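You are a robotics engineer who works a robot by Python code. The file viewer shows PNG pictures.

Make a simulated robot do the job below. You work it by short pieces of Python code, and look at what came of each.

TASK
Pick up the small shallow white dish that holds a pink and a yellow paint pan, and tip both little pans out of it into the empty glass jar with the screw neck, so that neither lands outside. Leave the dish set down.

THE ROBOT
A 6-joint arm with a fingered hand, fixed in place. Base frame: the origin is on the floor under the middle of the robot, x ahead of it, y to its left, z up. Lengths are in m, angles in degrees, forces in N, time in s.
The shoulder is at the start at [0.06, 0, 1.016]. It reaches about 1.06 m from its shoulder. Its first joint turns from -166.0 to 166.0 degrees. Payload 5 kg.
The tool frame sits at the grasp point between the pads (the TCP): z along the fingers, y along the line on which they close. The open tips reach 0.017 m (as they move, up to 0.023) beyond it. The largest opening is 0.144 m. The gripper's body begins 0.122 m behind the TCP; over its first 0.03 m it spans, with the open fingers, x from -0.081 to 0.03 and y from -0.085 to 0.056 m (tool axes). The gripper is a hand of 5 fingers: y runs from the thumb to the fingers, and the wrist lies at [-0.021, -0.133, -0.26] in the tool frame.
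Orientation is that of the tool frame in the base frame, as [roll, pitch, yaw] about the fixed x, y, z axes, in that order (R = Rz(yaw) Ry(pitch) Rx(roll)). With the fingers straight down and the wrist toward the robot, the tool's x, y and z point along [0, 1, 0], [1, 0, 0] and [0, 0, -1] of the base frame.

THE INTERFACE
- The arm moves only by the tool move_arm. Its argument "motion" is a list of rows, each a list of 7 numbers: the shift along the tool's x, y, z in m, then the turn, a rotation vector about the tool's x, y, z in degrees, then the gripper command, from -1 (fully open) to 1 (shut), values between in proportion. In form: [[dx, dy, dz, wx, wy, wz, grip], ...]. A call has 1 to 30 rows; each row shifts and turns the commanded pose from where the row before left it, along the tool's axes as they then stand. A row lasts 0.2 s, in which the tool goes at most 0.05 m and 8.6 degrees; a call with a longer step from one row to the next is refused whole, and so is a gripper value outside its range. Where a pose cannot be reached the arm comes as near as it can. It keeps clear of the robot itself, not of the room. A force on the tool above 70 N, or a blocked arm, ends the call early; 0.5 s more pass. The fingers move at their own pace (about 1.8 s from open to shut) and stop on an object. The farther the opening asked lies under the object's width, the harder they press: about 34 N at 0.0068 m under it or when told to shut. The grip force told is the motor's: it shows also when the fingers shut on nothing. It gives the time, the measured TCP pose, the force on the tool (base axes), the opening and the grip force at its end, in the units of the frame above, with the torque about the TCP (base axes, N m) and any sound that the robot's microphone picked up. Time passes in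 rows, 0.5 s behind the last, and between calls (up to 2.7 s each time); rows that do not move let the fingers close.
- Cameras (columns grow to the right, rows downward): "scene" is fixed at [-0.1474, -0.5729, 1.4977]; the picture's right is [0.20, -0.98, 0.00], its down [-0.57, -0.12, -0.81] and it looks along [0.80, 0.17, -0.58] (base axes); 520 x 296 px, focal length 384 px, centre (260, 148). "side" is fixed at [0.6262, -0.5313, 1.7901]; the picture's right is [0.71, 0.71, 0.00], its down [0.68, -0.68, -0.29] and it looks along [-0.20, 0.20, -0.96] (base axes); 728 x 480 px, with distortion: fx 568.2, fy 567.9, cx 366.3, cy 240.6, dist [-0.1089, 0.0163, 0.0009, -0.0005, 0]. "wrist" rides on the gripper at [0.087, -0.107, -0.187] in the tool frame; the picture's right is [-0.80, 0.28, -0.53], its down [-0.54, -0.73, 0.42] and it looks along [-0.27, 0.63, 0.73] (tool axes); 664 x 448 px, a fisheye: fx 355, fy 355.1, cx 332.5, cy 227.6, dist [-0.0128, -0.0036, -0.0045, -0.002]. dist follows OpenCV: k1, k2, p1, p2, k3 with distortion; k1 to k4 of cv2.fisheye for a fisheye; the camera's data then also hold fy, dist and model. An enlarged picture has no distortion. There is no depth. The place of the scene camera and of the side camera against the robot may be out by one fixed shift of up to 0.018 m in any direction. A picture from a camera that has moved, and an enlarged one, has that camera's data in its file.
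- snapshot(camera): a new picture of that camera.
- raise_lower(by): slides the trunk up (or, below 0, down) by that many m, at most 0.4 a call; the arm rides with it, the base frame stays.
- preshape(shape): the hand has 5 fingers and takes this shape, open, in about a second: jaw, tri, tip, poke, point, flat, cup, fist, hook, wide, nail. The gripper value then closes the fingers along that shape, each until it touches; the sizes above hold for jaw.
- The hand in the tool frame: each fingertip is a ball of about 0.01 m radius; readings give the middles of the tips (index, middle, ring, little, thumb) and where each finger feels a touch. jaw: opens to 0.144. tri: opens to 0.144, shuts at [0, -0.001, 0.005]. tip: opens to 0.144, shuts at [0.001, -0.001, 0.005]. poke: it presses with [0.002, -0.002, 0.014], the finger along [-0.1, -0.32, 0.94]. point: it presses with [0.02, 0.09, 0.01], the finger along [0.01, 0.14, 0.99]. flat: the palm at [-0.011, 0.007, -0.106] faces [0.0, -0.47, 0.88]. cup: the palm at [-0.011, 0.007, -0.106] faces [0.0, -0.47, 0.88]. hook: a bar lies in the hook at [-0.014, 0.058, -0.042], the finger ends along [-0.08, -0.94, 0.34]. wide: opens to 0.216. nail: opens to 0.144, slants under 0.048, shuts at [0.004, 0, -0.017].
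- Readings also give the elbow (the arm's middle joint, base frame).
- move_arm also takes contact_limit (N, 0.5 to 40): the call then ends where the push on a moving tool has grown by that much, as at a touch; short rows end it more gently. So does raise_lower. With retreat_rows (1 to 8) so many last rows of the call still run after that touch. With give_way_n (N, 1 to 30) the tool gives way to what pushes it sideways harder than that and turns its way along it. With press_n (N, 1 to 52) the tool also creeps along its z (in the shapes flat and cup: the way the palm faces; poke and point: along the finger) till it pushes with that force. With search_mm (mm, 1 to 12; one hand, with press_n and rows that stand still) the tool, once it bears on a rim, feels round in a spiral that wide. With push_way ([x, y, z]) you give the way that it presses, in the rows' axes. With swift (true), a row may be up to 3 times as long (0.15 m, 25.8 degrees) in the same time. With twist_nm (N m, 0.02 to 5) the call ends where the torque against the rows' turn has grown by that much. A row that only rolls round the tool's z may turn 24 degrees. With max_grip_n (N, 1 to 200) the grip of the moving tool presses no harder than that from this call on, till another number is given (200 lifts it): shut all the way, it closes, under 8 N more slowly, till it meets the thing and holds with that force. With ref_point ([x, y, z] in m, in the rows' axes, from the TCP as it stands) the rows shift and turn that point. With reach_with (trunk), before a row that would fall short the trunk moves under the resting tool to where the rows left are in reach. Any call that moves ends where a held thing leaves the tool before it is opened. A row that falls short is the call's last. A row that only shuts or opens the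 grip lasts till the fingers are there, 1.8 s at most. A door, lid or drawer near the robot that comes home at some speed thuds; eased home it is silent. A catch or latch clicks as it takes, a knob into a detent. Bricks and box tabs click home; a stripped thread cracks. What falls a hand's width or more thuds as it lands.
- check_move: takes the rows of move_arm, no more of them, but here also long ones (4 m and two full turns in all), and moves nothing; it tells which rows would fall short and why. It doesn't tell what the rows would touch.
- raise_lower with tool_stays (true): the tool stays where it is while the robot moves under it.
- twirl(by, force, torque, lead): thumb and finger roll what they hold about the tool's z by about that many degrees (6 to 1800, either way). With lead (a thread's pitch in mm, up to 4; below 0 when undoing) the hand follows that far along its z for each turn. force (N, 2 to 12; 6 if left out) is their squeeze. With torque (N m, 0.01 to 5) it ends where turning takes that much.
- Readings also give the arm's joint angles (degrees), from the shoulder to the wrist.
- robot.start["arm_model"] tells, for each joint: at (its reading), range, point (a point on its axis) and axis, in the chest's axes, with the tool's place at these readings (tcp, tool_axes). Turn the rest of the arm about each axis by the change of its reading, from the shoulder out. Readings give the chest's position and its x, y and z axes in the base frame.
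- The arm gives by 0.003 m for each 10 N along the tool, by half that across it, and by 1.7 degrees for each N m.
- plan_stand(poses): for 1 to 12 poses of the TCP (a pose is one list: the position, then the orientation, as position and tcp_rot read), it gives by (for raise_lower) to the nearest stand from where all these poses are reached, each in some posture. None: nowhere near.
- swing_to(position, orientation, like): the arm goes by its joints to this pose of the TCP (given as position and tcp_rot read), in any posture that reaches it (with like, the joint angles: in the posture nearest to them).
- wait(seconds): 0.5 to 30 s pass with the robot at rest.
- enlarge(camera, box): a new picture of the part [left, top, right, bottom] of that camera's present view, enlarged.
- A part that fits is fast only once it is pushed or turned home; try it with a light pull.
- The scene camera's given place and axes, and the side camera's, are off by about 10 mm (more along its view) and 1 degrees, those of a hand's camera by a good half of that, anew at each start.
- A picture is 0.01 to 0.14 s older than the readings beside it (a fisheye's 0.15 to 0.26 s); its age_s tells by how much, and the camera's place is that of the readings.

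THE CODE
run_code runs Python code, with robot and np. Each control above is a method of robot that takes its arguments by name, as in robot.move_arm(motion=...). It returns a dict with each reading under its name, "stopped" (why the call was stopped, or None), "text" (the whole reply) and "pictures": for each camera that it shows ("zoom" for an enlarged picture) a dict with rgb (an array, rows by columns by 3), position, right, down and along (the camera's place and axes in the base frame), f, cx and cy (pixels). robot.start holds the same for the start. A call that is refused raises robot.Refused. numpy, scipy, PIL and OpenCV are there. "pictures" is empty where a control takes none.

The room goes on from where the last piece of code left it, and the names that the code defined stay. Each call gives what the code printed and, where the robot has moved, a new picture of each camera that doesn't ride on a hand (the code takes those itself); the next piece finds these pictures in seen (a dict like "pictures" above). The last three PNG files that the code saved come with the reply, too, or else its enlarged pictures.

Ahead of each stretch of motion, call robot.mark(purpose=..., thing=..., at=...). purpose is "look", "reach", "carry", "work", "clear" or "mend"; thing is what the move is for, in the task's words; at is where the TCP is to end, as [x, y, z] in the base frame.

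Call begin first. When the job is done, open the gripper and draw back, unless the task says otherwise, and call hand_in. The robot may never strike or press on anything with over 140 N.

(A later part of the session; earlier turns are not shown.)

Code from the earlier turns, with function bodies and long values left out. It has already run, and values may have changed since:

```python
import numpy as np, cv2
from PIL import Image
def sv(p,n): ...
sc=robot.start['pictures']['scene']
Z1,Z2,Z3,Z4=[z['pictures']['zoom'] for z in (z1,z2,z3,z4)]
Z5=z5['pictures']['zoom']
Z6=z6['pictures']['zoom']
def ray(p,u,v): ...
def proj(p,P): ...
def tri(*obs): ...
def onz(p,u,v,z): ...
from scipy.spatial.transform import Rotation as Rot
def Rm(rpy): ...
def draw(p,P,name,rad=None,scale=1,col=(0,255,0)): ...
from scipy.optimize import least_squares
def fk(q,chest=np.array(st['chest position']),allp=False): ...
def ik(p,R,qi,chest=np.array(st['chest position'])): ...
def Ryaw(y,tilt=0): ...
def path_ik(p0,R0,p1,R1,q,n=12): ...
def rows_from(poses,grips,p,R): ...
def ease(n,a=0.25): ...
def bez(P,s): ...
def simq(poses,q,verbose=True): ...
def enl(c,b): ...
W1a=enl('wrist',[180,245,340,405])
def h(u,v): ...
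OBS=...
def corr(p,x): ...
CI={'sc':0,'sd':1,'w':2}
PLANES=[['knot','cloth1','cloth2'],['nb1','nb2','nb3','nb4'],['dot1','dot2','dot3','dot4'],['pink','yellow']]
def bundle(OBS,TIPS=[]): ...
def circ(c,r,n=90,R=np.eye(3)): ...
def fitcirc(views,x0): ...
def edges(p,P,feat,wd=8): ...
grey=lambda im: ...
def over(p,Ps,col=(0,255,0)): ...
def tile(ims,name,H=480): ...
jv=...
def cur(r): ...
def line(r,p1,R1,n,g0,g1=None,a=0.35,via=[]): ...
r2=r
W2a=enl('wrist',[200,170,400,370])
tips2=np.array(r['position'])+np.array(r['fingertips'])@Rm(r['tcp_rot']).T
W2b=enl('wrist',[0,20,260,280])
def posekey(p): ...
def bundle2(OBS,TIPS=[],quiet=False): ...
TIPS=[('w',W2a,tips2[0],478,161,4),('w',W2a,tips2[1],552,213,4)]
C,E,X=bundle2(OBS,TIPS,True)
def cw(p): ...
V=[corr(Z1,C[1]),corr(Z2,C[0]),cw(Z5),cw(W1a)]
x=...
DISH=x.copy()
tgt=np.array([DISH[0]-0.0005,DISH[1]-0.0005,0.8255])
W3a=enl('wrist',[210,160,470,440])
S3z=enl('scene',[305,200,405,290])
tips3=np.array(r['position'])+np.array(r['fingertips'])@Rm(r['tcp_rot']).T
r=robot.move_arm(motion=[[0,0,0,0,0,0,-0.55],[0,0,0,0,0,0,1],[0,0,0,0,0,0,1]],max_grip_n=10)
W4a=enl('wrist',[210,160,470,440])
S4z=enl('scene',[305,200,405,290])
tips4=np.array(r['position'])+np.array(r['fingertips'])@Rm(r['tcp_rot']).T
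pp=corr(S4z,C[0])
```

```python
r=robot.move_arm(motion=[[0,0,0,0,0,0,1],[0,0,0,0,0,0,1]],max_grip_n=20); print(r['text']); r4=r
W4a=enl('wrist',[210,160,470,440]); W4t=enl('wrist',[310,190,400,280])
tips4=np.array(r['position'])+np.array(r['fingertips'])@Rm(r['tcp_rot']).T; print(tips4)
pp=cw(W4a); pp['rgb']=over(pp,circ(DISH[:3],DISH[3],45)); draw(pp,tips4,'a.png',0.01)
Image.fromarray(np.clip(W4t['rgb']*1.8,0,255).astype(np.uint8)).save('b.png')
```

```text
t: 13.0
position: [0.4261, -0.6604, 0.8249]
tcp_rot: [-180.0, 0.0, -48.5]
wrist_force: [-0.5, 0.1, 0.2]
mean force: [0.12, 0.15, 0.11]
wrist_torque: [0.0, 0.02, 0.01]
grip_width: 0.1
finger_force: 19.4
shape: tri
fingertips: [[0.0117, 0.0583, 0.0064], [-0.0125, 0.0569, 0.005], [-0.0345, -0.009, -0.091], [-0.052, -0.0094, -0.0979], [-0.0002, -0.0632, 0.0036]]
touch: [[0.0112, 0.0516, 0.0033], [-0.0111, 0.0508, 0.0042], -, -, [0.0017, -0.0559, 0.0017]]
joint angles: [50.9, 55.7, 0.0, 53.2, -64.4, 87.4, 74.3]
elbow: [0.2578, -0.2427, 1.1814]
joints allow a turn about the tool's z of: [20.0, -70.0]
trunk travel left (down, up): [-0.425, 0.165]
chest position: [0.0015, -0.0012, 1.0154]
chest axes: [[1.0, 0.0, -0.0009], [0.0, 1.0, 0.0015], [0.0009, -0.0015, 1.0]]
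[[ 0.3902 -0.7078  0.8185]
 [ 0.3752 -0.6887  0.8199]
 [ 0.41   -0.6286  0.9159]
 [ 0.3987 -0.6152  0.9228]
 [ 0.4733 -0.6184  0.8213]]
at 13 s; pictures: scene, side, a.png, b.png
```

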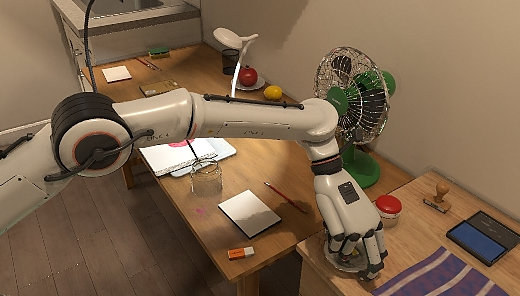

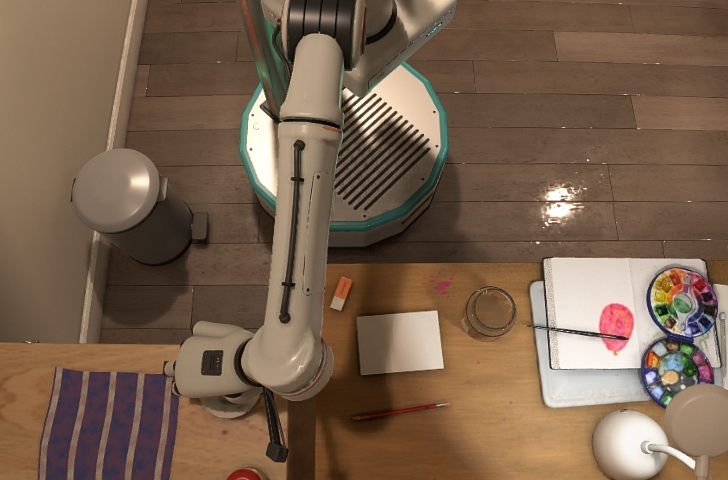

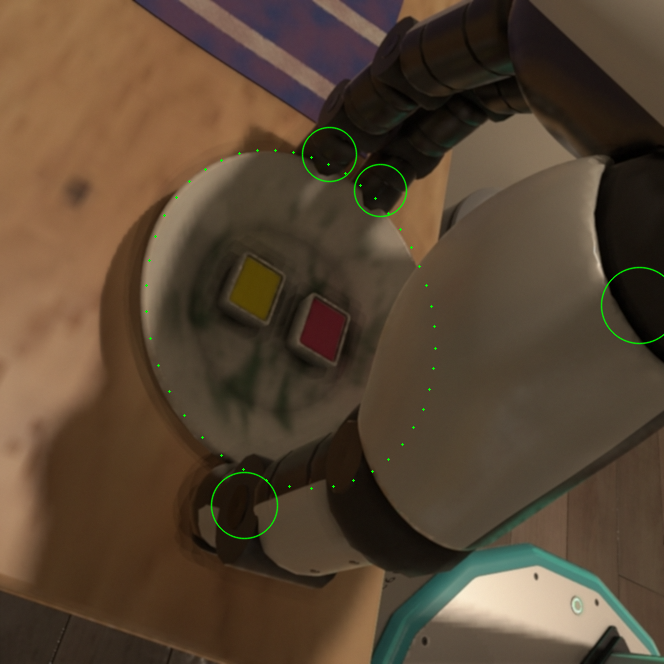

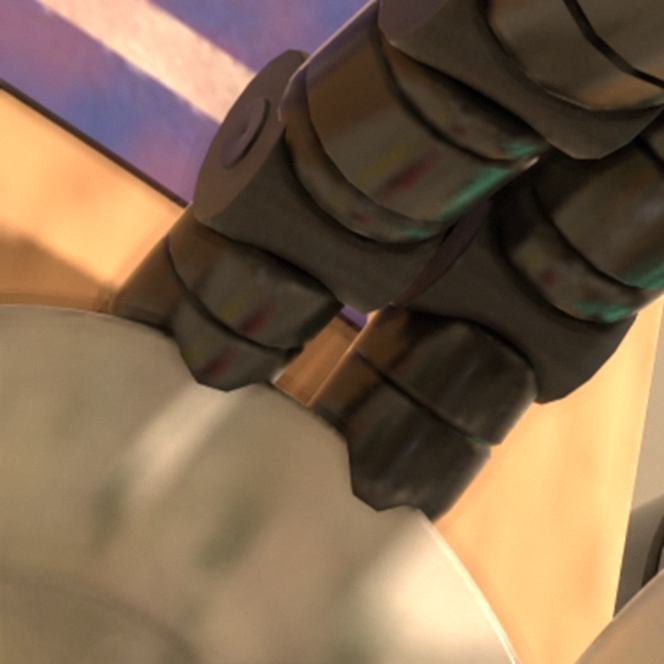

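```python
C,E,X=bundle2(OBS,TIPS,True)
def fitjar():
    VJ=[corr(Z4,C[1]),corr(Z3,C[0]),cw(Z6)]
    return fitcirc([(p,uv) for p,(_,uv) in zip(VJ,jv)],[0.657,-0.256,0.825,0.035])
JAR,e=fitjar();print('jar',JAR,e)
V=[corr(Z1,C[1]),corr(Z2,C[0]),cw(Z5),cw(W1a)]
x=DISH.copy()
for wd in (10,6):
    views=[(p,edges(p,circ(x[:3],x[3]),grey,wd)) for p in V]; x,e=fitcirc(views,x)
DISH=x.copy(); print('dish',DISH)
pg,Rg=cur(r4); print('dish in tool',Rg.T@(DISH[:3]-pg))
LIP=np.array([0.0550,-0.002,0.004]); YAW=42
dirv=np.array([np.cos(np.radians(YAW)),np.sin(np.radians(YAW)),0])
def pour_pose(t,d=-0.012,m=0.009,lat=0):
    R=Ryaw(YAW,t); th=np.radians(t)
    hh=np.logaddexp((0.024*np.cos(th)-0.022*np.sin(th))/0.002,0.002/0.002)*0.002+m
    L=JAR[:3]+dirv*d+np.cross([0,0,1],dirv)*lat+[0,0,hh]
    return L-R@LIP,R
pe,Re=pour_pose(10,m=0.022)
S=ease(26,0.3)
P=[pg,pg+[0,0,0.09],pg+[0.02,0.05,0.08],pe+[-0.06,-0.10,0.03],pe]
sm=lambda s,a,b:(lambda u:u*u*(3-2*u))(np.clip((s-a)/(b-a),0,1))
def lin(s,a,b): 
    u=np.clip((s-a)/(b-a),0,1); return 0.5*u+0.5*u*u*(3-2*u)
carry=[(bez(P,s),Ryaw(-48.4+(YAW+48.4)*lin(s,0.06,1),10*sm(s,0.75,1))) for s in S]
o=simq(carry,np.array(r4['joint angles']),False)
print(np.c_[np.array([p for p,_ in carry]),o.round(0)])
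tl=[pour_pose(t) for t in range(15,96,10)]
o2=simq(tl,o[-1,:7],False)
for (p,R),q in zip(tl,o2): print(p,q.round(0),'cam',p+R@[0.087,-0.107,-0.187],'elbow',fk(q[:7],allp=True)[1][2],'wrist',p+R@[-0.021,-0.133,-0.26])
rows=rows_from(carry,1,pg,Rg); print(np.abs(np.array(rows)).max(0))
print(robot.check_move(motion=rows)['text'])
```

```text
rms 0.4921481525149293
[[ 1.25 13.95  3.37  0.28  0.62 -0.14]
 [-2.65  7.67 18.32  0.43 -0.14  0.38]
 [-1.4   0.11  0.79  0.02 -0.04 -0.59]]
(np.float64(0.251), np.float64(-0.1434), np.float64(1.3095)) [ 0.  -0.1 -0. ] [ 0.02 -0.01 -0.02]
(np.float64(0.5638), np.float64(-0.6575), np.float64(1.0483)) [-2.2 -0.7  1.1] [ 0.02  0.   -0.01]
(np.float64(0.5653), np.float64(-0.6551), np.float64(1.0125)) [ 0.3  0.  -0.4] [-0.01  0.02 -0.01]
(np.float64(0.5701), np.float64(-0.6523), np.float64(1.1172)) [ 0.7  0.6 -0.3] [-0.02 -0.    0.02]
pink [ 0.4184 -0.651   0.8121] [1.6 1.2 2.3]
yellow [ 0.4372 -0.6719  0.8119] [1.7 1.3 2.4]
knot [ 0.4768 -0.723   0.7957] [2.  1.6 2.6]
dot1 [ 0.7027 -0.3313  0.7354] [2.3 2.9 3.3]
brush [ 0.7221 -0.2252  0.759 ] [2.9 3.  3.5]
jar [ 0.6559 -0.2615  0.8199  0.0357] 0.8345817871280122
dish [ 0.4278 -0.6616  0.8193  0.0546]
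dish in tool [ 0.002  -0.0005  0.0056]
[[  0.4261  -0.6604   0.8267  51.      56.       0.      52.     -64.      88.      74.       0.    ]
 [  0.4261  -0.6603   0.8317  51.      56.       0.      52.     -65.      88.      73.       0.    ]
 [  0.4263  -0.6598   0.8394  51.      55.       0.      52.     -65.      89.      72.       0.    ]
 [  0.4269  -0.6585   0.8487  51.      54.       0.      52.     -65.      89.      72.       0.    ]
 [  0.428   -0.656    0.8587  51.      52.       0.      54.     -64.      87.      71.       0.    ]
 [  0.43    -0.6515   0.8684  51.      50.       0.      57.     -63.      85.      70.       0.    ]
 [  0.433   -0.6448   0.8771  50.      47.       0.      61.     -62.      81.      69.       0.    ]
 [  0.4372  -0.6357   0.8843  50.      44.       0.      65.     -61.      77.      68.       0.    ]
 [  0.4425  -0.6243   0.8899  49.      41.       0.      70.     -60.      72.      67.       0.    ]
 [  0.4491  -0.6105   0.8942  49.      38.       0.      74.     -59.      68.      66.       0.    ]
 [  0.4568  -0.5945   0.8974  48.      34.       0.      79.     -58.      63.      64.       0.    ]
 [  0.4657  -0.5763   0.8994  47.      32.       0.      83.     -56.      58.      63.       0.    ]
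 [  0.4756  -0.5561   0.9006  46.      29.       0.      88.     -55.      54.      61.       0.    ]
 [  0.4866  -0.5341   0.901   45.      26.       0.      91.     -53.      49.      59.       0.    ]
 [  0.4986  -0.5105   0.9007  43.      24.       0.      95.     -51.      45.      57.       0.    ]
 [  0.5113  -0.4856   0.8997  42.      22.       0.      98.     -50.      42.      54.       0.    ]
 [  0.5247  -0.4597   0.8981  40.      20.       0.     101.     -48.      38.      52.       0.    ]
 [  0.5385  -0.4333   0.896   38.      19.       0.     103.     -46.      35.      49.       0.    ]
 [  0.5526  -0.4068   0.8933  35.      18.       0.     105.     -46.      34.      47.       0.    ]
 [  0.5663  -0.3816   0.8901  32.      18.       0.     105.     -47.      35.      46.       0.    ]
 [  0.5787  -0.3589   0.8867  29.      18.       0.     105.     -50.      36.      46.       0.    ]
 [  0.5894  -0.3399   0.8832  26.      19.       0.     105.     -53.      37.      47.       0.    ]
 [  0.5978  -0.3252   0.8801  24.      19.       0.     105.     -55.      38.      47.       0.    ]
 [  0.6038  -0.3148   0.8775  23.      19.       0.     105.     -55.      38.      47.       0.    ]
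 [  0.6074  -0.3088   0.8758  22.      20.       0.     105.     -56.      38.      48.       0.    ]
 [  0.6086  -0.3068   0.8752  22.      20.       0.     105.     -56.      38.      48.       0.    ]]
[ 0.6097 -0.3059  0.8645] [ 20.  22.   0. 103. -62.  43.  50.   0.] cam [ 0.6365 -0.1377  1.0226] elbow [ 0.2208 -0.0566  1.3286] wrist [ 0.5556 -0.1756  1.121 ]
[ 0.6126 -0.3032  0.8682] [ 15.  26.   0.  98. -71.  55.  47.   0.] cam [ 0.6583 -0.1181  1.0009] elbow [ 0.2457 -0.0499  1.3157] wrist [ 0.5911 -0.1436  1.1127]
[ 0.6166 -0.2996  0.8709] [ 11.  32.   0.  93. -78.  67.  42.   0.] cam [ 0.6777 -0.1007  0.9742] elbow [ 0.274  -0.0422  1.2974] wrist [ 0.6256 -0.1125  1.0959]
[ 0.6216 -0.2951  0.8737] [  8.  37.   0.  87. -86.  78.  36.   0.] cam [ 0.694  -0.086   0.9444] elbow [ 0.3031 -0.0335  1.274 ] wrist [ 0.6582 -0.0832  1.0724]
[ 0.6274 -0.2899  0.8783] [  5.  43.   0.  81. -93.  89.  28.   0.] cam [ 0.7067 -0.0745  0.9143] elbow [ 0.3306 -0.0242  1.2461] wrist [ 0.6877 -0.0566  1.0446]
[ 0.6338 -0.2841  0.8824] [   3.   50.    0.   75. -102.  100.   20.    0.] cam [ 0.7155 -0.0666  0.8826] elbow [ 0.3558 -0.015   1.2136] wrist [ 0.7133 -0.0336  1.0113]
[ 0.6407 -0.278   0.885 ] [   1.   57.    0.   68. -111.  110.   10.    0.] cam [ 0.72   -0.0625  0.8494] elbow [ 0.3775 -0.0067  1.1769] wrist [ 0.7343 -0.0147  0.9726]
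[ 0.6478 -0.2716  0.886 ] [   0.   64.    0.   62. -121.  119.   -1.    0.] cam [ 0.7202 -0.0623  0.8156] elbow [ 0.3948 -0.0001  1.1369] wrist [ 0.7499 -0.0006  0.9296]
[ 0.6549 -0.2651  0.8853] [  -1.   71.    0.   55. -131.  127.  -12.    0.] cam [ 0.7161 -0.066   0.7824] elbow [0.4071 0.0042 1.0949] wrist [0.7597 0.0082 0.8836]
[0.0236 0.0238 0.01   0.3372 2.5902 5.904  1.    ]
every row is in reach
fingertips at the last pose, as now bent (base frame): [[0.656, -0.342, 0.868], [0.637, -0.358, 0.873], [0.589, -0.312, 0.972], [0.578, -0.323, 0.981], [0.566, -0.26, 0.872]]
at 13 s; pictures: scene, side
```

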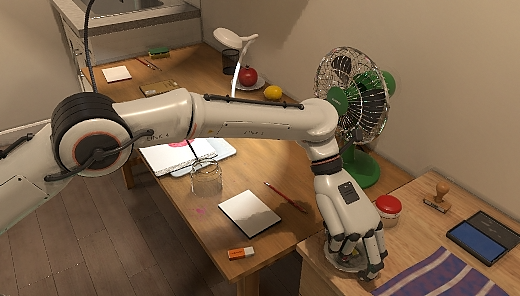

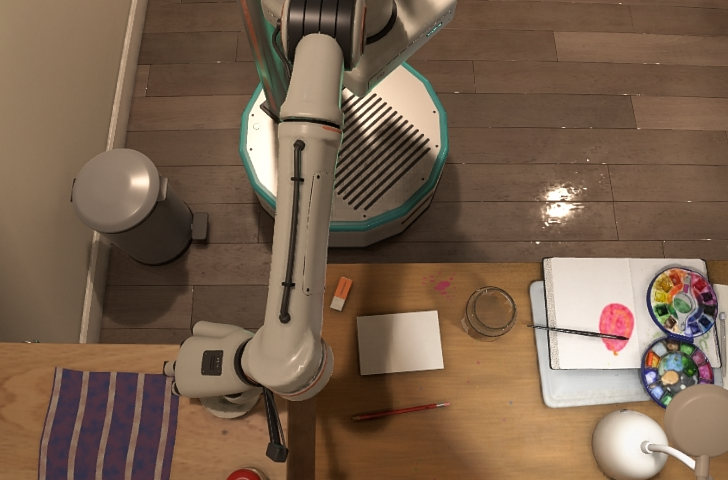

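```python
robot.mark(purpose='carry',thing='small shallow white dish',at=[float(a) for a in pe])
r=robot.move_arm(motion=rows); print(r['text']); r5=r
W5=robot.snapshot(camera='wrist')['pictures']['wrist']
W5a=enl('wrist',[130,150,430,448]); S5z=enl('scene',[160,120,265,215]); D5z=enl('side',[410,255,540,360])
sv(W5a,'a.png'); Image.fromarray(S5z['rgb']).resize((1040,592),Image.LANCZOS).save('b.png'); sv(D5z,'c.png')
print('easel foot',onz(sc,128,188,0),'clamp',onz(sc,113,113,0.75))
```

```text
t: 18.6
position: [0.6086, -0.3067, 0.8744]
tcp_rot: [180.0, 10.1, 42.0]
wrist_force: [0.2, 1.1, -1.0]
wrist_torque: [-0.02, 0.04, -0.01]
grip_width: 0.0973
finger_force: 20.1
shape: tri
fingertips: [[0.0117, 0.0583, 0.0064], [-0.0129, 0.0562, 0.0041], [-0.0355, -0.0069, -0.093], [-0.0523, -0.0079, -0.0992], [0.0003, -0.0624, 0.0039]]
touch: [[0.0112, 0.051, 0.0036], [-0.0107, 0.05, 0.005], -, -, [0.0024, -0.0547, 0.0018]]
joint angles: [21.8, 19.3, 0.0, 105.3, -56.1, 38.1, 47.8]
elbow: [0.2017, -0.0568, 1.3353]
joints allow a turn about the tool's z of: [120.0, -10.0]
trunk travel left (down, up): [-0.425, 0.165]
chest position: [0.002, -0.0006, 1.0164]
chest axes: [[1.0, 0.0, -0.0011], [0.0, 1.0, 0.0003], [0.0011, -0.0003, 1.0]]
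easel foot [1.3539 0.53   0.    ] clamp [0.9899 0.2413 0.75  ]
at 19 s; pictures: scene, side, a.png, b.png, c.png
```

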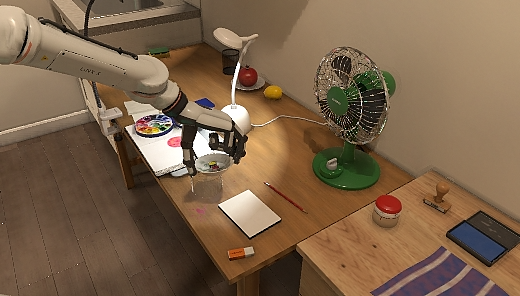

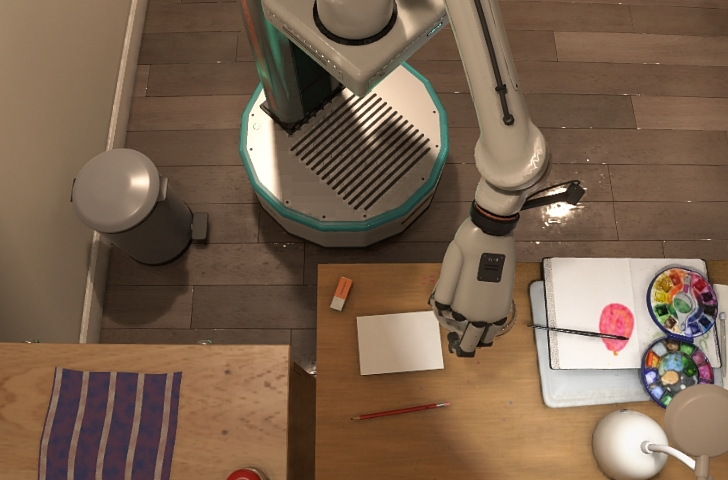

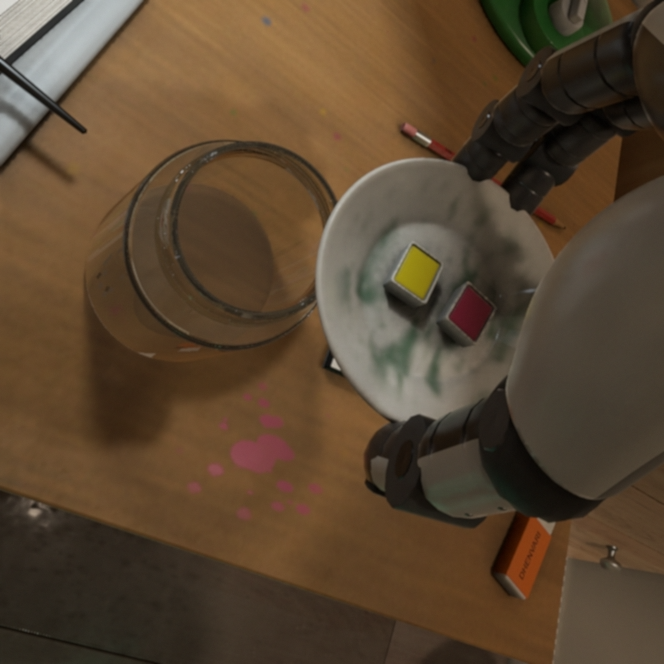

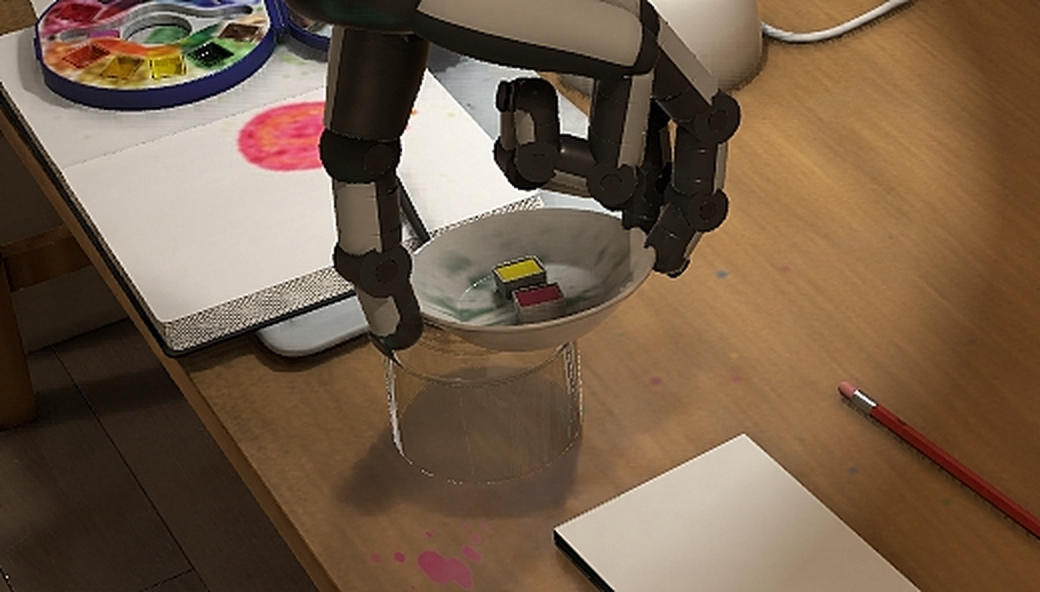

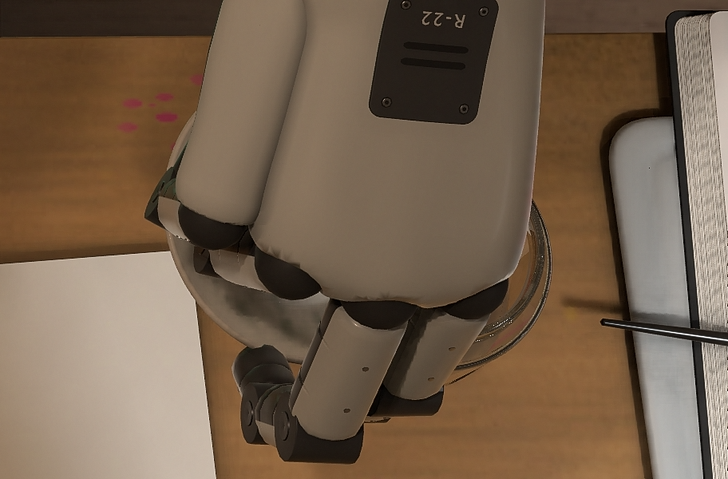

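```python
for n,(u,v) in {'brush':(85,131),'dot2':(267,21),'dot1':(338,136),'dot4':(215,470)}.items(): OBS[n].append(('w',W5a,u,v))
C,E,X=bundle2(OBS,TIPS,True)
W5j=enl('wrist',[190,195,330,335])
jv5=[(168,232),(245,141),(262,319),(195,160),(200,293),(310,167)]
VJ=[corr(Z4,C[1]),corr(Z3,C[0]),cw(Z6)]
JAR,e=fitcirc([(p,uv) for p,(_,uv) in zip(VJ,jv)]+[(cw(W5a),jv5)],JAR);print('jar',JAR,e)
p5,R5=cur(r5)
def dishrim(p,R,c=np.array([0.0005,-0.0015,0.0045]),n=45,Rd=np.eye(3)): return circ(p+R@c,0.0546,n,R@Rd)
im=cw(W5j); im['rgb']=over(im,np.r_[circ(JAR[:3],JAR[3],60),circ(JAR[:3],JAR[3]-0.003,60)]); 
a=over(im,dishrim(p5,R5),(255,0,0))
b=over(cw(W5a),dishrim(p5,R5),(255,0,0))
c=over(corr(S5z,C[0]),dishrim(p5,R5),(255,0,0))
tile([a,b],'a.png',664); tile([c],'b.png',592)
```

```text
rms 3.0920577192684204
[[ 2.7  13.64  2.83  0.32  0.52 -0.1 ]
 [-2.41 11.08 18.24  0.67 -0.19  0.28]
 [-1.15  0.43  0.86  0.08 -0.07 -0.59]]
(np.float64(0.251), np.float64(-0.1434), np.float64(1.3095)) [ 0.2  0.1 -0. ] [ 0.    0.03 -0.02]
(np.float64(0.5638), np.float64(-0.6575), np.float64(1.0483)) [-1.9 -0.7  0.9] [ 0.02  0.   -0.01]
(np.float64(0.5653), np.float64(-0.6551), np.float64(1.0125)) [ 0.5 -0.  -0.4] [-0.    0.04 -0.01]
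(np.float64(0.5701), np.float64(-0.6523), np.float64(1.1172)) [ 0.9  0.6 -0.3] [-0.02  0.    0.02]
(np.float64(0.6252), np.float64(-0.1473), np.float64(1.0451)) [-0.4 -0.1  0.1] [ 0.02 -0.06 -0.  ]
pink [ 0.4184 -0.6509  0.8129] [1.5 1.1 2.3]
yellow [ 0.4373 -0.6717  0.8128] [1.6 1.3 2.3]
knot [ 0.4768 -0.7226  0.7967] [1.9 1.6 2.5]
dot1 [ 0.7014 -0.3315  0.7383] [1.7 2.6 2.7]
brush [ 0.7203 -0.2253  0.7615] [2.  2.7 2.9]
jar [ 0.6548 -0.2615  0.8216  0.0357] 0.7489987745506231
at 19 s; pictures: a.png, b.png
```

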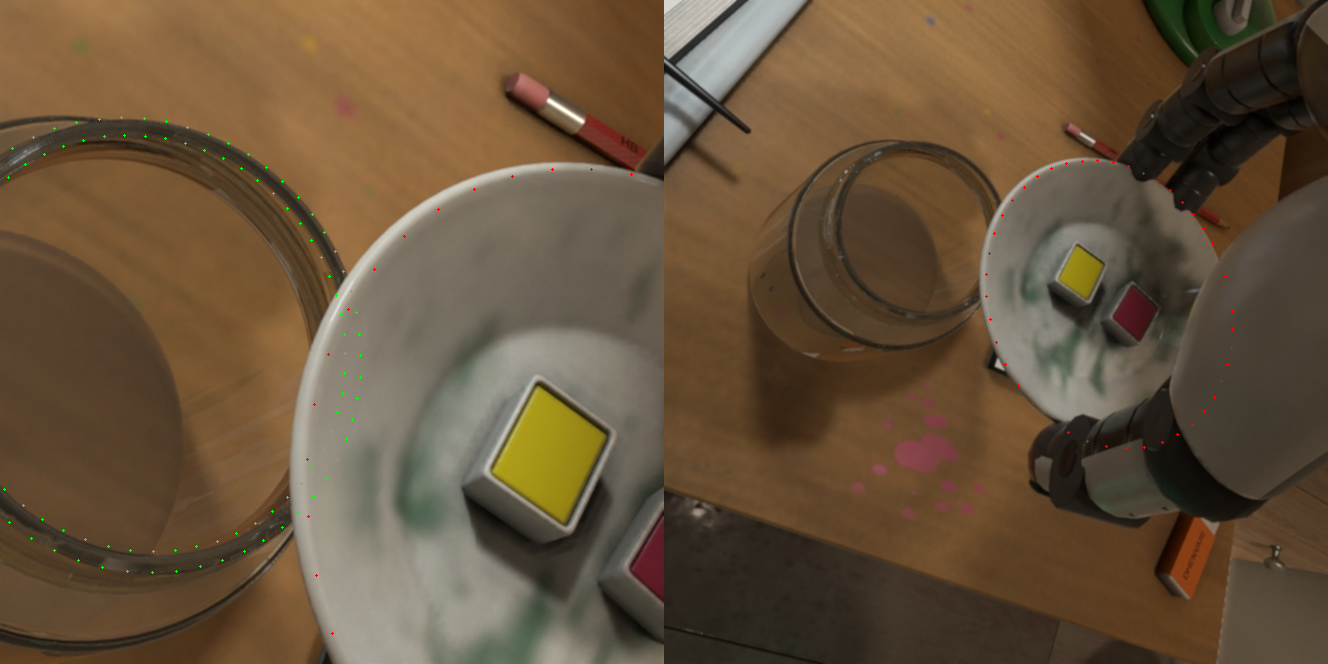

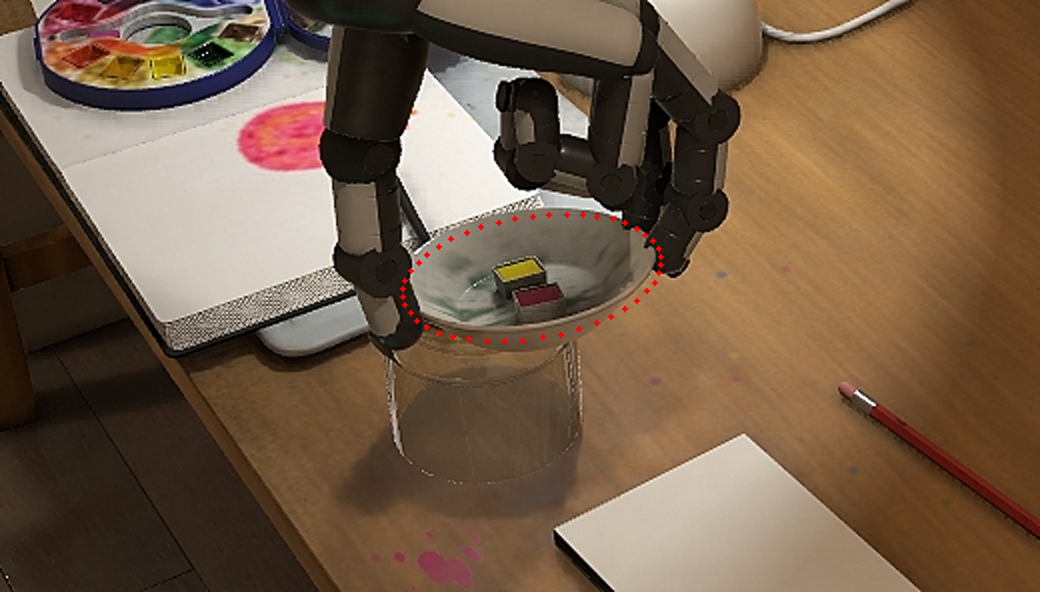

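```python
print(proj(cw(W5a),X['dot4']))
OBS['dot4']=OBS['dot4'][:3]
C,E,X=bundle2(OBS,TIPS,True)
VJ=[corr(Z4,C[1]),corr(Z3,C[0]),cw(Z6)]
JAR,e=fitcirc([(p,uv) for p,(_,uv) in zip(VJ,jv)]+[(cw(W5a),jv5)],JAR);print('jar',JAR,e)
def fitdish(views,p,R,x0=np.array([0,-0.0015,0.004,0,0])):
    def f(x):
        c=p+R@x[:3]; n=R@Rot.from_rotvec([x[3],x[4],0]).as_matrix()[:,2]; r=[]
        for cam,uv in views:
            P=circ(c,0.0546,720,R@Rot.from_rotvec([x[3],x[4],0]).as_matrix()); q=proj(cam,P)
            for a in uv:
                i=np.argmin(np.linalg.norm(q-a,axis=1)); t=q[(i+1)%720]-q[i-1]; t/=np.linalg.norm(t)
                r.append((t[0]*(a[1]-q[i,1])-t[1]*(a[0]-q[i,0]))/cam['f']*np.linalg.norm(c-cam['position'])*1000)
        return np.array(r)
    s=least_squares(f,x0,x_scale=[1e-3]*3+[1e-2]*2,diff_step=None,loss='soft_l1'); return s.x,np.sqrt((s.fun**2).mean())
P=dishrim(p5,R5,n=90); ew=edges(cw(W5a),P,grey,12); uv=proj(cw(W5a),P)
ok=[(u<445 and v<400) or (u<545 and u>535 and v<240) for u,v in uv]
ew=ew[ok]
es=np.array([h(*a) for a in [(560,208),(600,211),(500,214),(460,226),(430,243),(450,327),(490,331),(530,329),(570,319),(610,303),(640,285),(655,262)]])
xd,e=fitdish([(cw(W5a),ew),(corr(S5z,C[0]),es)],p5,R5); print(xd[:3],np.degrees(xd[3:]),e)
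Rd=Rot.from_rotvec([xd[3],xd[4],0]).as_matrix()
b=over(cw(W5a),dishrim(p5,R5,xd[:3],Rd=Rd),(255,0,0)); c=over(corr(S5z,C[0]),dishrim(p5,R5,xd[:3],Rd=Rd),(255,0,0))
tile([b,c],'a.png',592)
print('lip in tool',xd[:3]+Rd@[0.0546,0,0])
```

```text
[[215.469  469.6103]]
rms 3.079837367228023
[[ 2.03 13.77  3.26  0.3   0.59 -0.1 ]
 [-2.54  9.56 18.61  0.55 -0.18  0.35]
 [-1.23  0.05  1.05  0.02 -0.05 -0.54]]
(np.float64(0.251), np.float64(-0.1434), np.float64(1.3095)) [0.3 0.1 0.1] [ 0.01  0.04 -0.04]
(np.float64(0.5638), np.float64(-0.6575), np.float64(1.0483)) [-1.9 -0.8  1. ] [ 0.03  0.   -0.01]
(np.float64(0.5653), np.float64(-0.6551), np.float64(1.0125)) [ 0.5 -0.1 -0.4] [-0.    0.04 -0.01]
(np.float64(0.5701), np.float64(-0.6523), np.float64(1.1172)) [ 0.9  0.5 -0.3] [-0.01  0.01  0.02]
(np.float64(0.6252), np.float64(-0.1473), np.float64(1.0451)) [-0.5 -0.1 -0.1] [-0.01 -0.08  0.03]
pink [ 0.4183 -0.6511  0.8127] [1.5 1.2 2.3]
yellow [ 0.4371 -0.672   0.8126] [1.6 1.3 2.3]
knot [ 0.4766 -0.7229  0.7965] [2.  1.6 2.5]
dot1 [ 0.7019 -0.332   0.7375] [1.8 2.7 3.1]
brush [ 0.721  -0.2256  0.7603] [2.2 2.8 3.3]
jar [ 0.6552 -0.2618  0.8208  0.0357] 0.7599839386455057
[ 0.0036 -0.0022  0.0026] [ 0.8838 -0.7328] 0.4173692969426363
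lip in tool [ 0.0582 -0.0022  0.0033]
at 19 s; pictures: a.png
```

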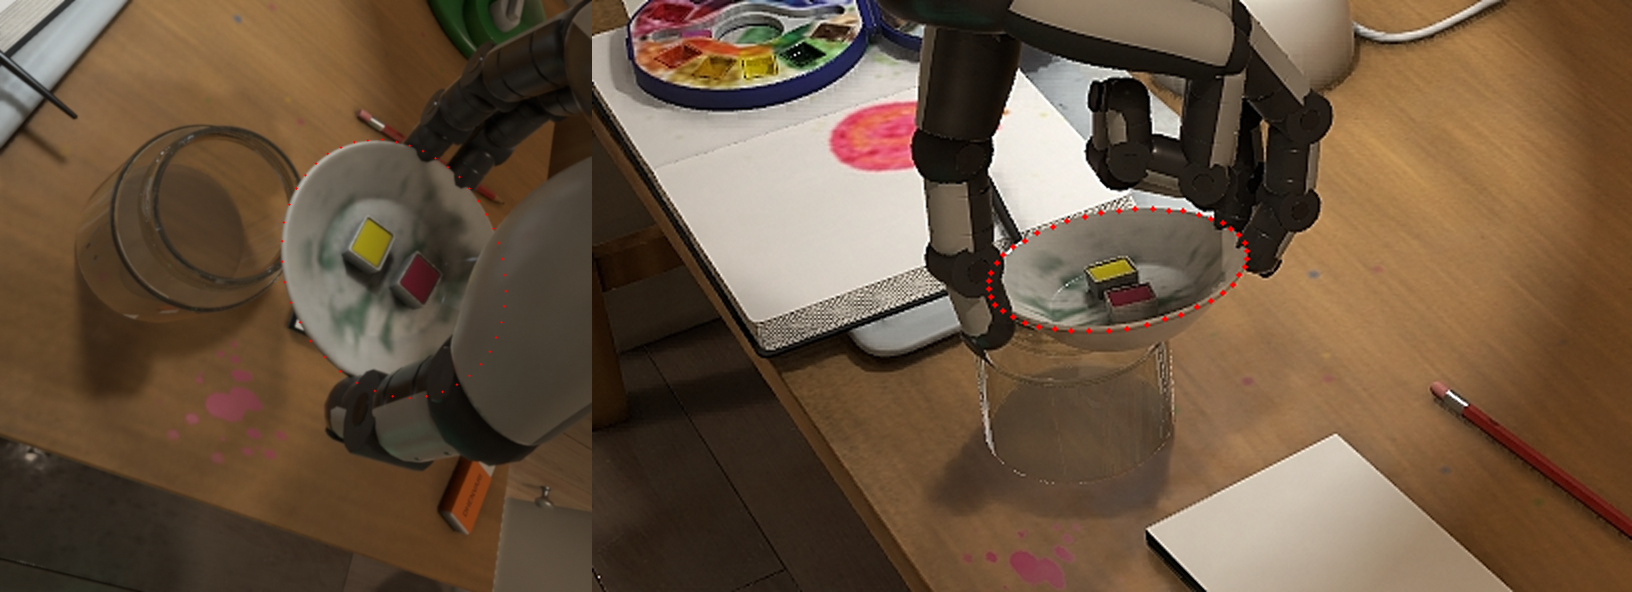

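```python
for n,o in OBS.items():
    for k,p,u,v in o:
        q=cw(p) if k=='w' else corr(p,C[CI[k]]); d=proj(q,X[n])[0]-[u,v]
        if np.linalg.norm(d)>4: print(n,k,(u,v),d.round(1))
LIP=np.array([0.0575,-0.002,0.0035])
S=ease(14,0.3)
tilt1=[pour_pose(10+35*s,m=0.022-0.015*sm(s,0,0.8)) for s in S]
rows=rows_from(tilt1,1,p5,R5); print(np.array(rows).round(4))
print(robot.check_move(motion=rows)['text'])
```

```text
dot1 w (338, 136) [-47.7  20.7]
[[-0.0035 -0.0002 -0.0013 -0.     -0.4928 -0.      1.    ]
 [ 0.0003 -0.     -0.0007  0.     -1.6964  0.      1.    ]
 [ 0.0007 -0.     -0.0005 -0.     -2.5655  0.      1.    ]
 [ 0.0011  0.      0.     -0.     -3.0799 -0.      1.    ]
 [ 0.0015 -0.      0.0005  0.     -3.1885 -0.      1.    ]
 [ 0.0018 -0.      0.0007  0.     -3.1885 -0.      1.    ]
 [ 0.002   0.      0.0006  0.     -3.1885  0.      1.    ]
 [ 0.0021 -0.      0.0003 -0.     -3.1885  0.      1.    ]
 [ 0.002  -0.     -0.0003  0.     -3.1885 -0.      1.    ]
 [ 0.0016  0.     -0.0012  0.     -3.1885  0.      1.    ]
 [ 0.0012 -0.     -0.0019  0.     -3.0799  0.      1.    ]
 [ 0.0008 -0.     -0.0018 -0.     -2.5655  0.      1.    ]
 [ 0.0005 -0.     -0.0013 -0.     -1.6964  0.      1.    ]
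 [ 0.0001  0.     -0.0005 -0.     -0.5928  0.      1.    ]]
every row is in reach
fingertips at the last pose, as now bent (base frame): [[0.662, -0.337, 0.863], [0.648, -0.347, 0.881], [0.646, -0.265, 0.967], [0.64, -0.268, 0.983], [0.576, -0.252, 0.873]]
at 19 s; pictures: scene, side
```

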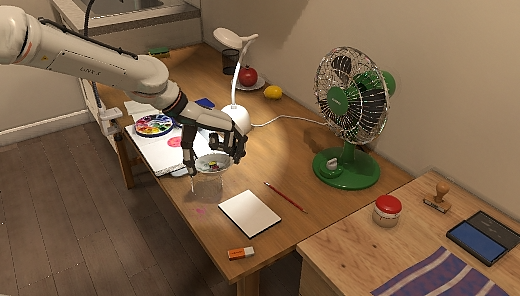

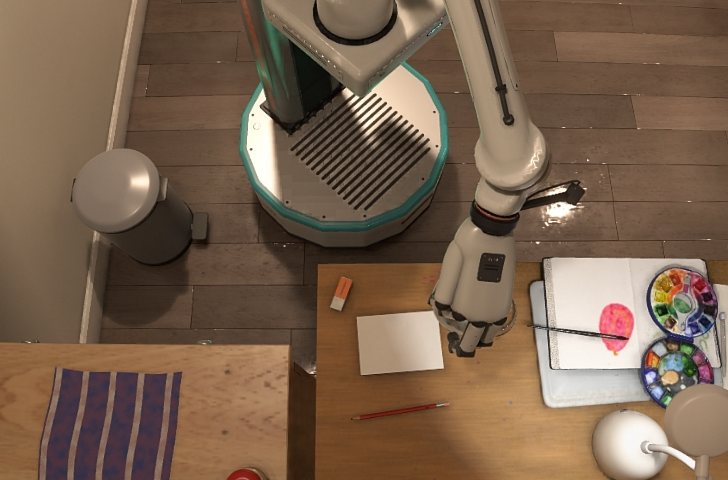

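```python
OBS['dot1']=OBS['dot1'][:3]
C,E,X=bundle2(OBS,TIPS,True)
VJ=[corr(Z4,C[1]),corr(Z3,C[0]),cw(Z6)]
JAR,e=fitcirc([(p,uv) for p,(_,uv) in zip(VJ,jv)]+[(cw(W5a),jv5)],JAR);print('jar',JAR,e)
off=p5-pour_pose(10,m=0.022)[0]
tilt1=[(lambda pr:(pr[0]+off*(1-sm(s,0,0.5)),pr[1]))(pour_pose(10+35*s,m=0.022-0.015*sm(s,0,0.8))) for s in S]
rows=rows_from(tilt1,1,p5,R5)
robot.mark(purpose='work',thing='tip the paint pans from the dish into the glass jar',at=[float(a) for a in tilt1[-1][0]])
r=robot.move_arm(motion=rows); print(r['text']); r6=r
def look(r,tag=''):
    p,R=cur(r)
    Wz=enl('wrist',[170,150,430,448]); Sz=enl('scene',[165,130,260,205])
    rim=dishrim(p,R,xd[:3],Rd=Rd); jr=circ(JAR[:3],JAR[3],45)
    a=cw(Wz); a['rgb']=over(a,rim,(255,0,0)); a=over(a,jr)
    b=corr(Sz,C[0]); b['rgb']=b['rgb'].copy()
    Image.fromarray(a).save('a.png'); Image.fromarray(Sz['rgb']).resize((1040,592),Image.LANCZOS).save('b.png')
    L=p+R@LIP-JAR[:3]; print('lip rel. jar: along %.4f lateral %.4f up %.4f'%(L@dirv,L@np.cross([0,0,1],dirv),L[2]))
    return Wz,Sz
W6z,S6z=look(r)
```

```text
rms 0.4818248190216574
[[ 1.67 13.64  3.25  0.27  0.6  -0.1 ]
 [-2.27  9.43 18.83  0.55 -0.2   0.35]
 [-1.24  0.09  1.09  0.02 -0.05 -0.57]]
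(np.float64(0.251), np.float64(-0.1434), np.float64(1.3095)) [0.2 0.1 0.1] [-0.01  0.02 -0.02]
(np.float64(0.5638), np.float64(-0.6575), np.float64(1.0483)) [-2.  -0.8  1. ] [ 0.02  0.01 -0.01]
(np.float64(0.5653), np.float64(-0.6551), np.float64(1.0125)) [ 0.5 -0.  -0.3] [-0.    0.03 -0.01]
(np.float64(0.5701), np.float64(-0.6523), np.float64(1.1172)) [ 0.9  0.5 -0.3] [-0.01  0.01  0.02]
(np.float64(0.6252), np.float64(-0.1473), np.float64(1.0451)) [-0.3 -0.2 -0.1] [ 0.02 -0.05  0.  ]
pink [ 0.4181 -0.6511  0.8125] [1.5 1.2 2.3]
yellow [ 0.437  -0.6719  0.8123] [1.6 1.3 2.3]
knot [ 0.4765 -0.7229  0.7961] [2.  1.6 2.5]
dot1 [ 0.7017 -0.3316  0.7365] [1.8 2.7 3. ]
brush [ 0.7209 -0.2257  0.7602] [2.1 2.8 3.2]
jar [ 0.6551 -0.2619  0.8207  0.0357] 0.7404717419842912
t: 22.3
position: [0.6191, -0.2961, 0.875]
tcp_rot: [-179.9, 45.0, 42.1]
wrist_force: [-0.4, -0.1, -1.5]
wrist_torque: [-0.02, 0.0, -0.01]
grip_width: 0.0976
finger_force: 20.2
shape: tri
fingertips: [[0.0136, 0.0571, 0.0056], [-0.0119, 0.0557, 0.0062], [-0.0355, -0.0069, -0.093], [-0.0523, -0.0079, -0.0992], [0.0003, -0.0626, 0.0045]]
touch: [[0.01, 0.051, 0.0031], [-0.0101, 0.05, 0.0055], -, -, [0.0021, -0.0548, 0.0008]]
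joint angles: [8.0, 36.3, 0.0, 88.5, -85.9, 78.2, 36.0]
elbow: [0.2948, -0.0323, 1.2782]
joints allow a turn about the tool's z of: [80.0, -120.0]
trunk travel left (down, up): [-0.425, 0.165]
chest position: [0.0024, -0.0004, 1.0163]
chest axes: [[1.0, 0.0, -0.0015], [0.0, 1.0, 0.0001], [0.0015, -0.0001, 1.0]]
lip rel. jar: along -0.0114 lateral 0.0007 up 0.0112
at 22 s; pictures: scene, side, a.png, b.png
```

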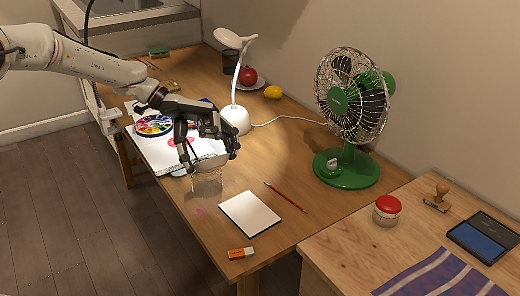

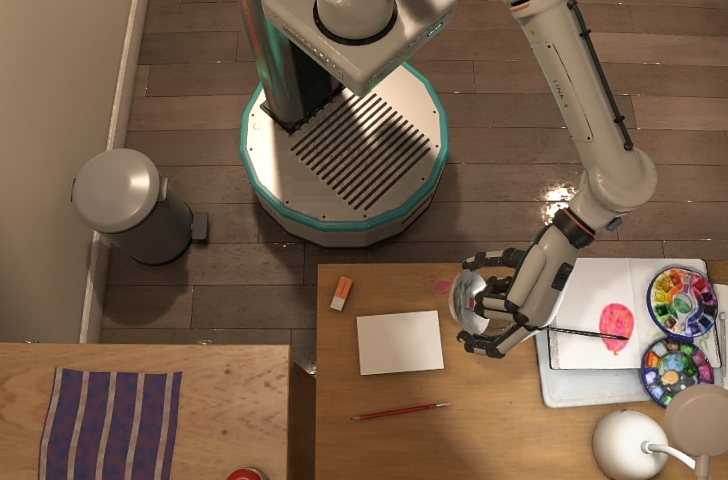

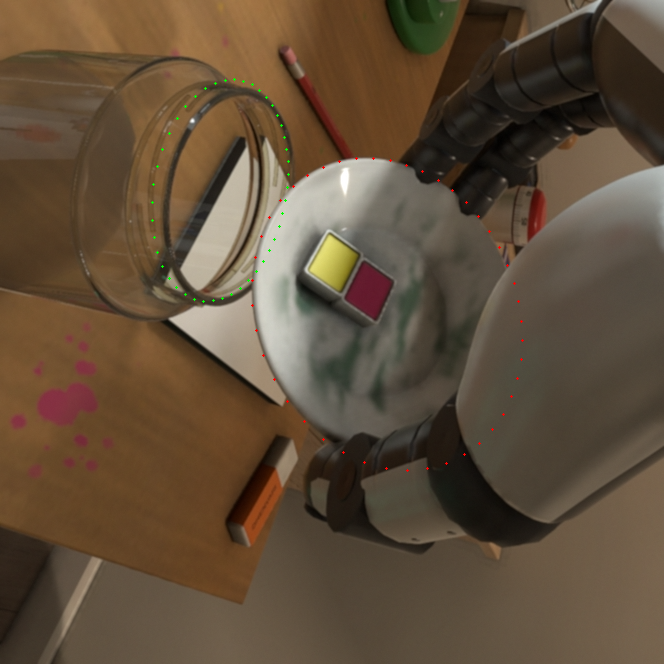

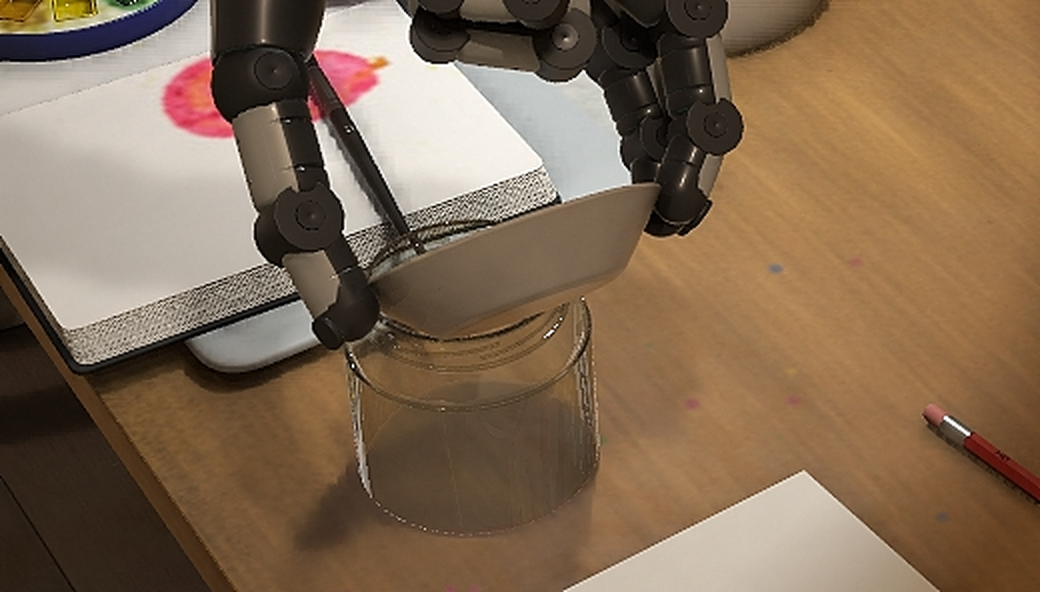

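```python
W6j=enl('wrist',[205,175,325,305]); S6j=enl('scene',[180,150,235,200]); 
a=over(cw(W6j),np.r_[circ(JAR[:3],JAR[3],60)])
b=over(corr(S6j,C[0]),np.r_[circ(JAR[:3],JAR[3],45),circ([*JAR[:2],0.7365],0.043,45)])
S6c=enl('scene',[170,140,245,210])
Image.fromarray(a).save('a.png'); tile([b],'b.png',592); tile([Z3['rgb'],S6c['rgb']],'c.png',450)
print({k:v for k,v in W6j.items() if k!='rgb'})
p6,R6=cur(r6)
print(p6+R6@[0.087,-0.107,-0.187])
for n in ['dot1','dot4','nb1','nb3','nb2']: print(n,proj(cw(W6z),X[n]))
```

```text
{'position': array([ 0.6922, -0.0866,  0.9451]), 'right': array([ 0.0542, -0.3325,  0.9416]), 'down': array([-0.9931,  0.0802,  0.0854]), 'along': array([-0.1039, -0.9397, -0.3259]), 'f': 1708.3, 'cx': 676.8, 'cy': 267.0, 'age_s': 0.173}
[ 0.6914 -0.087   0.9458]
dot1 [[170.5984  50.0825]]
dot4 [[  9.0936 418.3646]]
nb1 [[156.0529 310.1653]]
nb3 [[277.9019 403.5295]]
nb2 [[249.8821 130.6125]]
at 22 s; pictures: a.png, b.png, c.png
```

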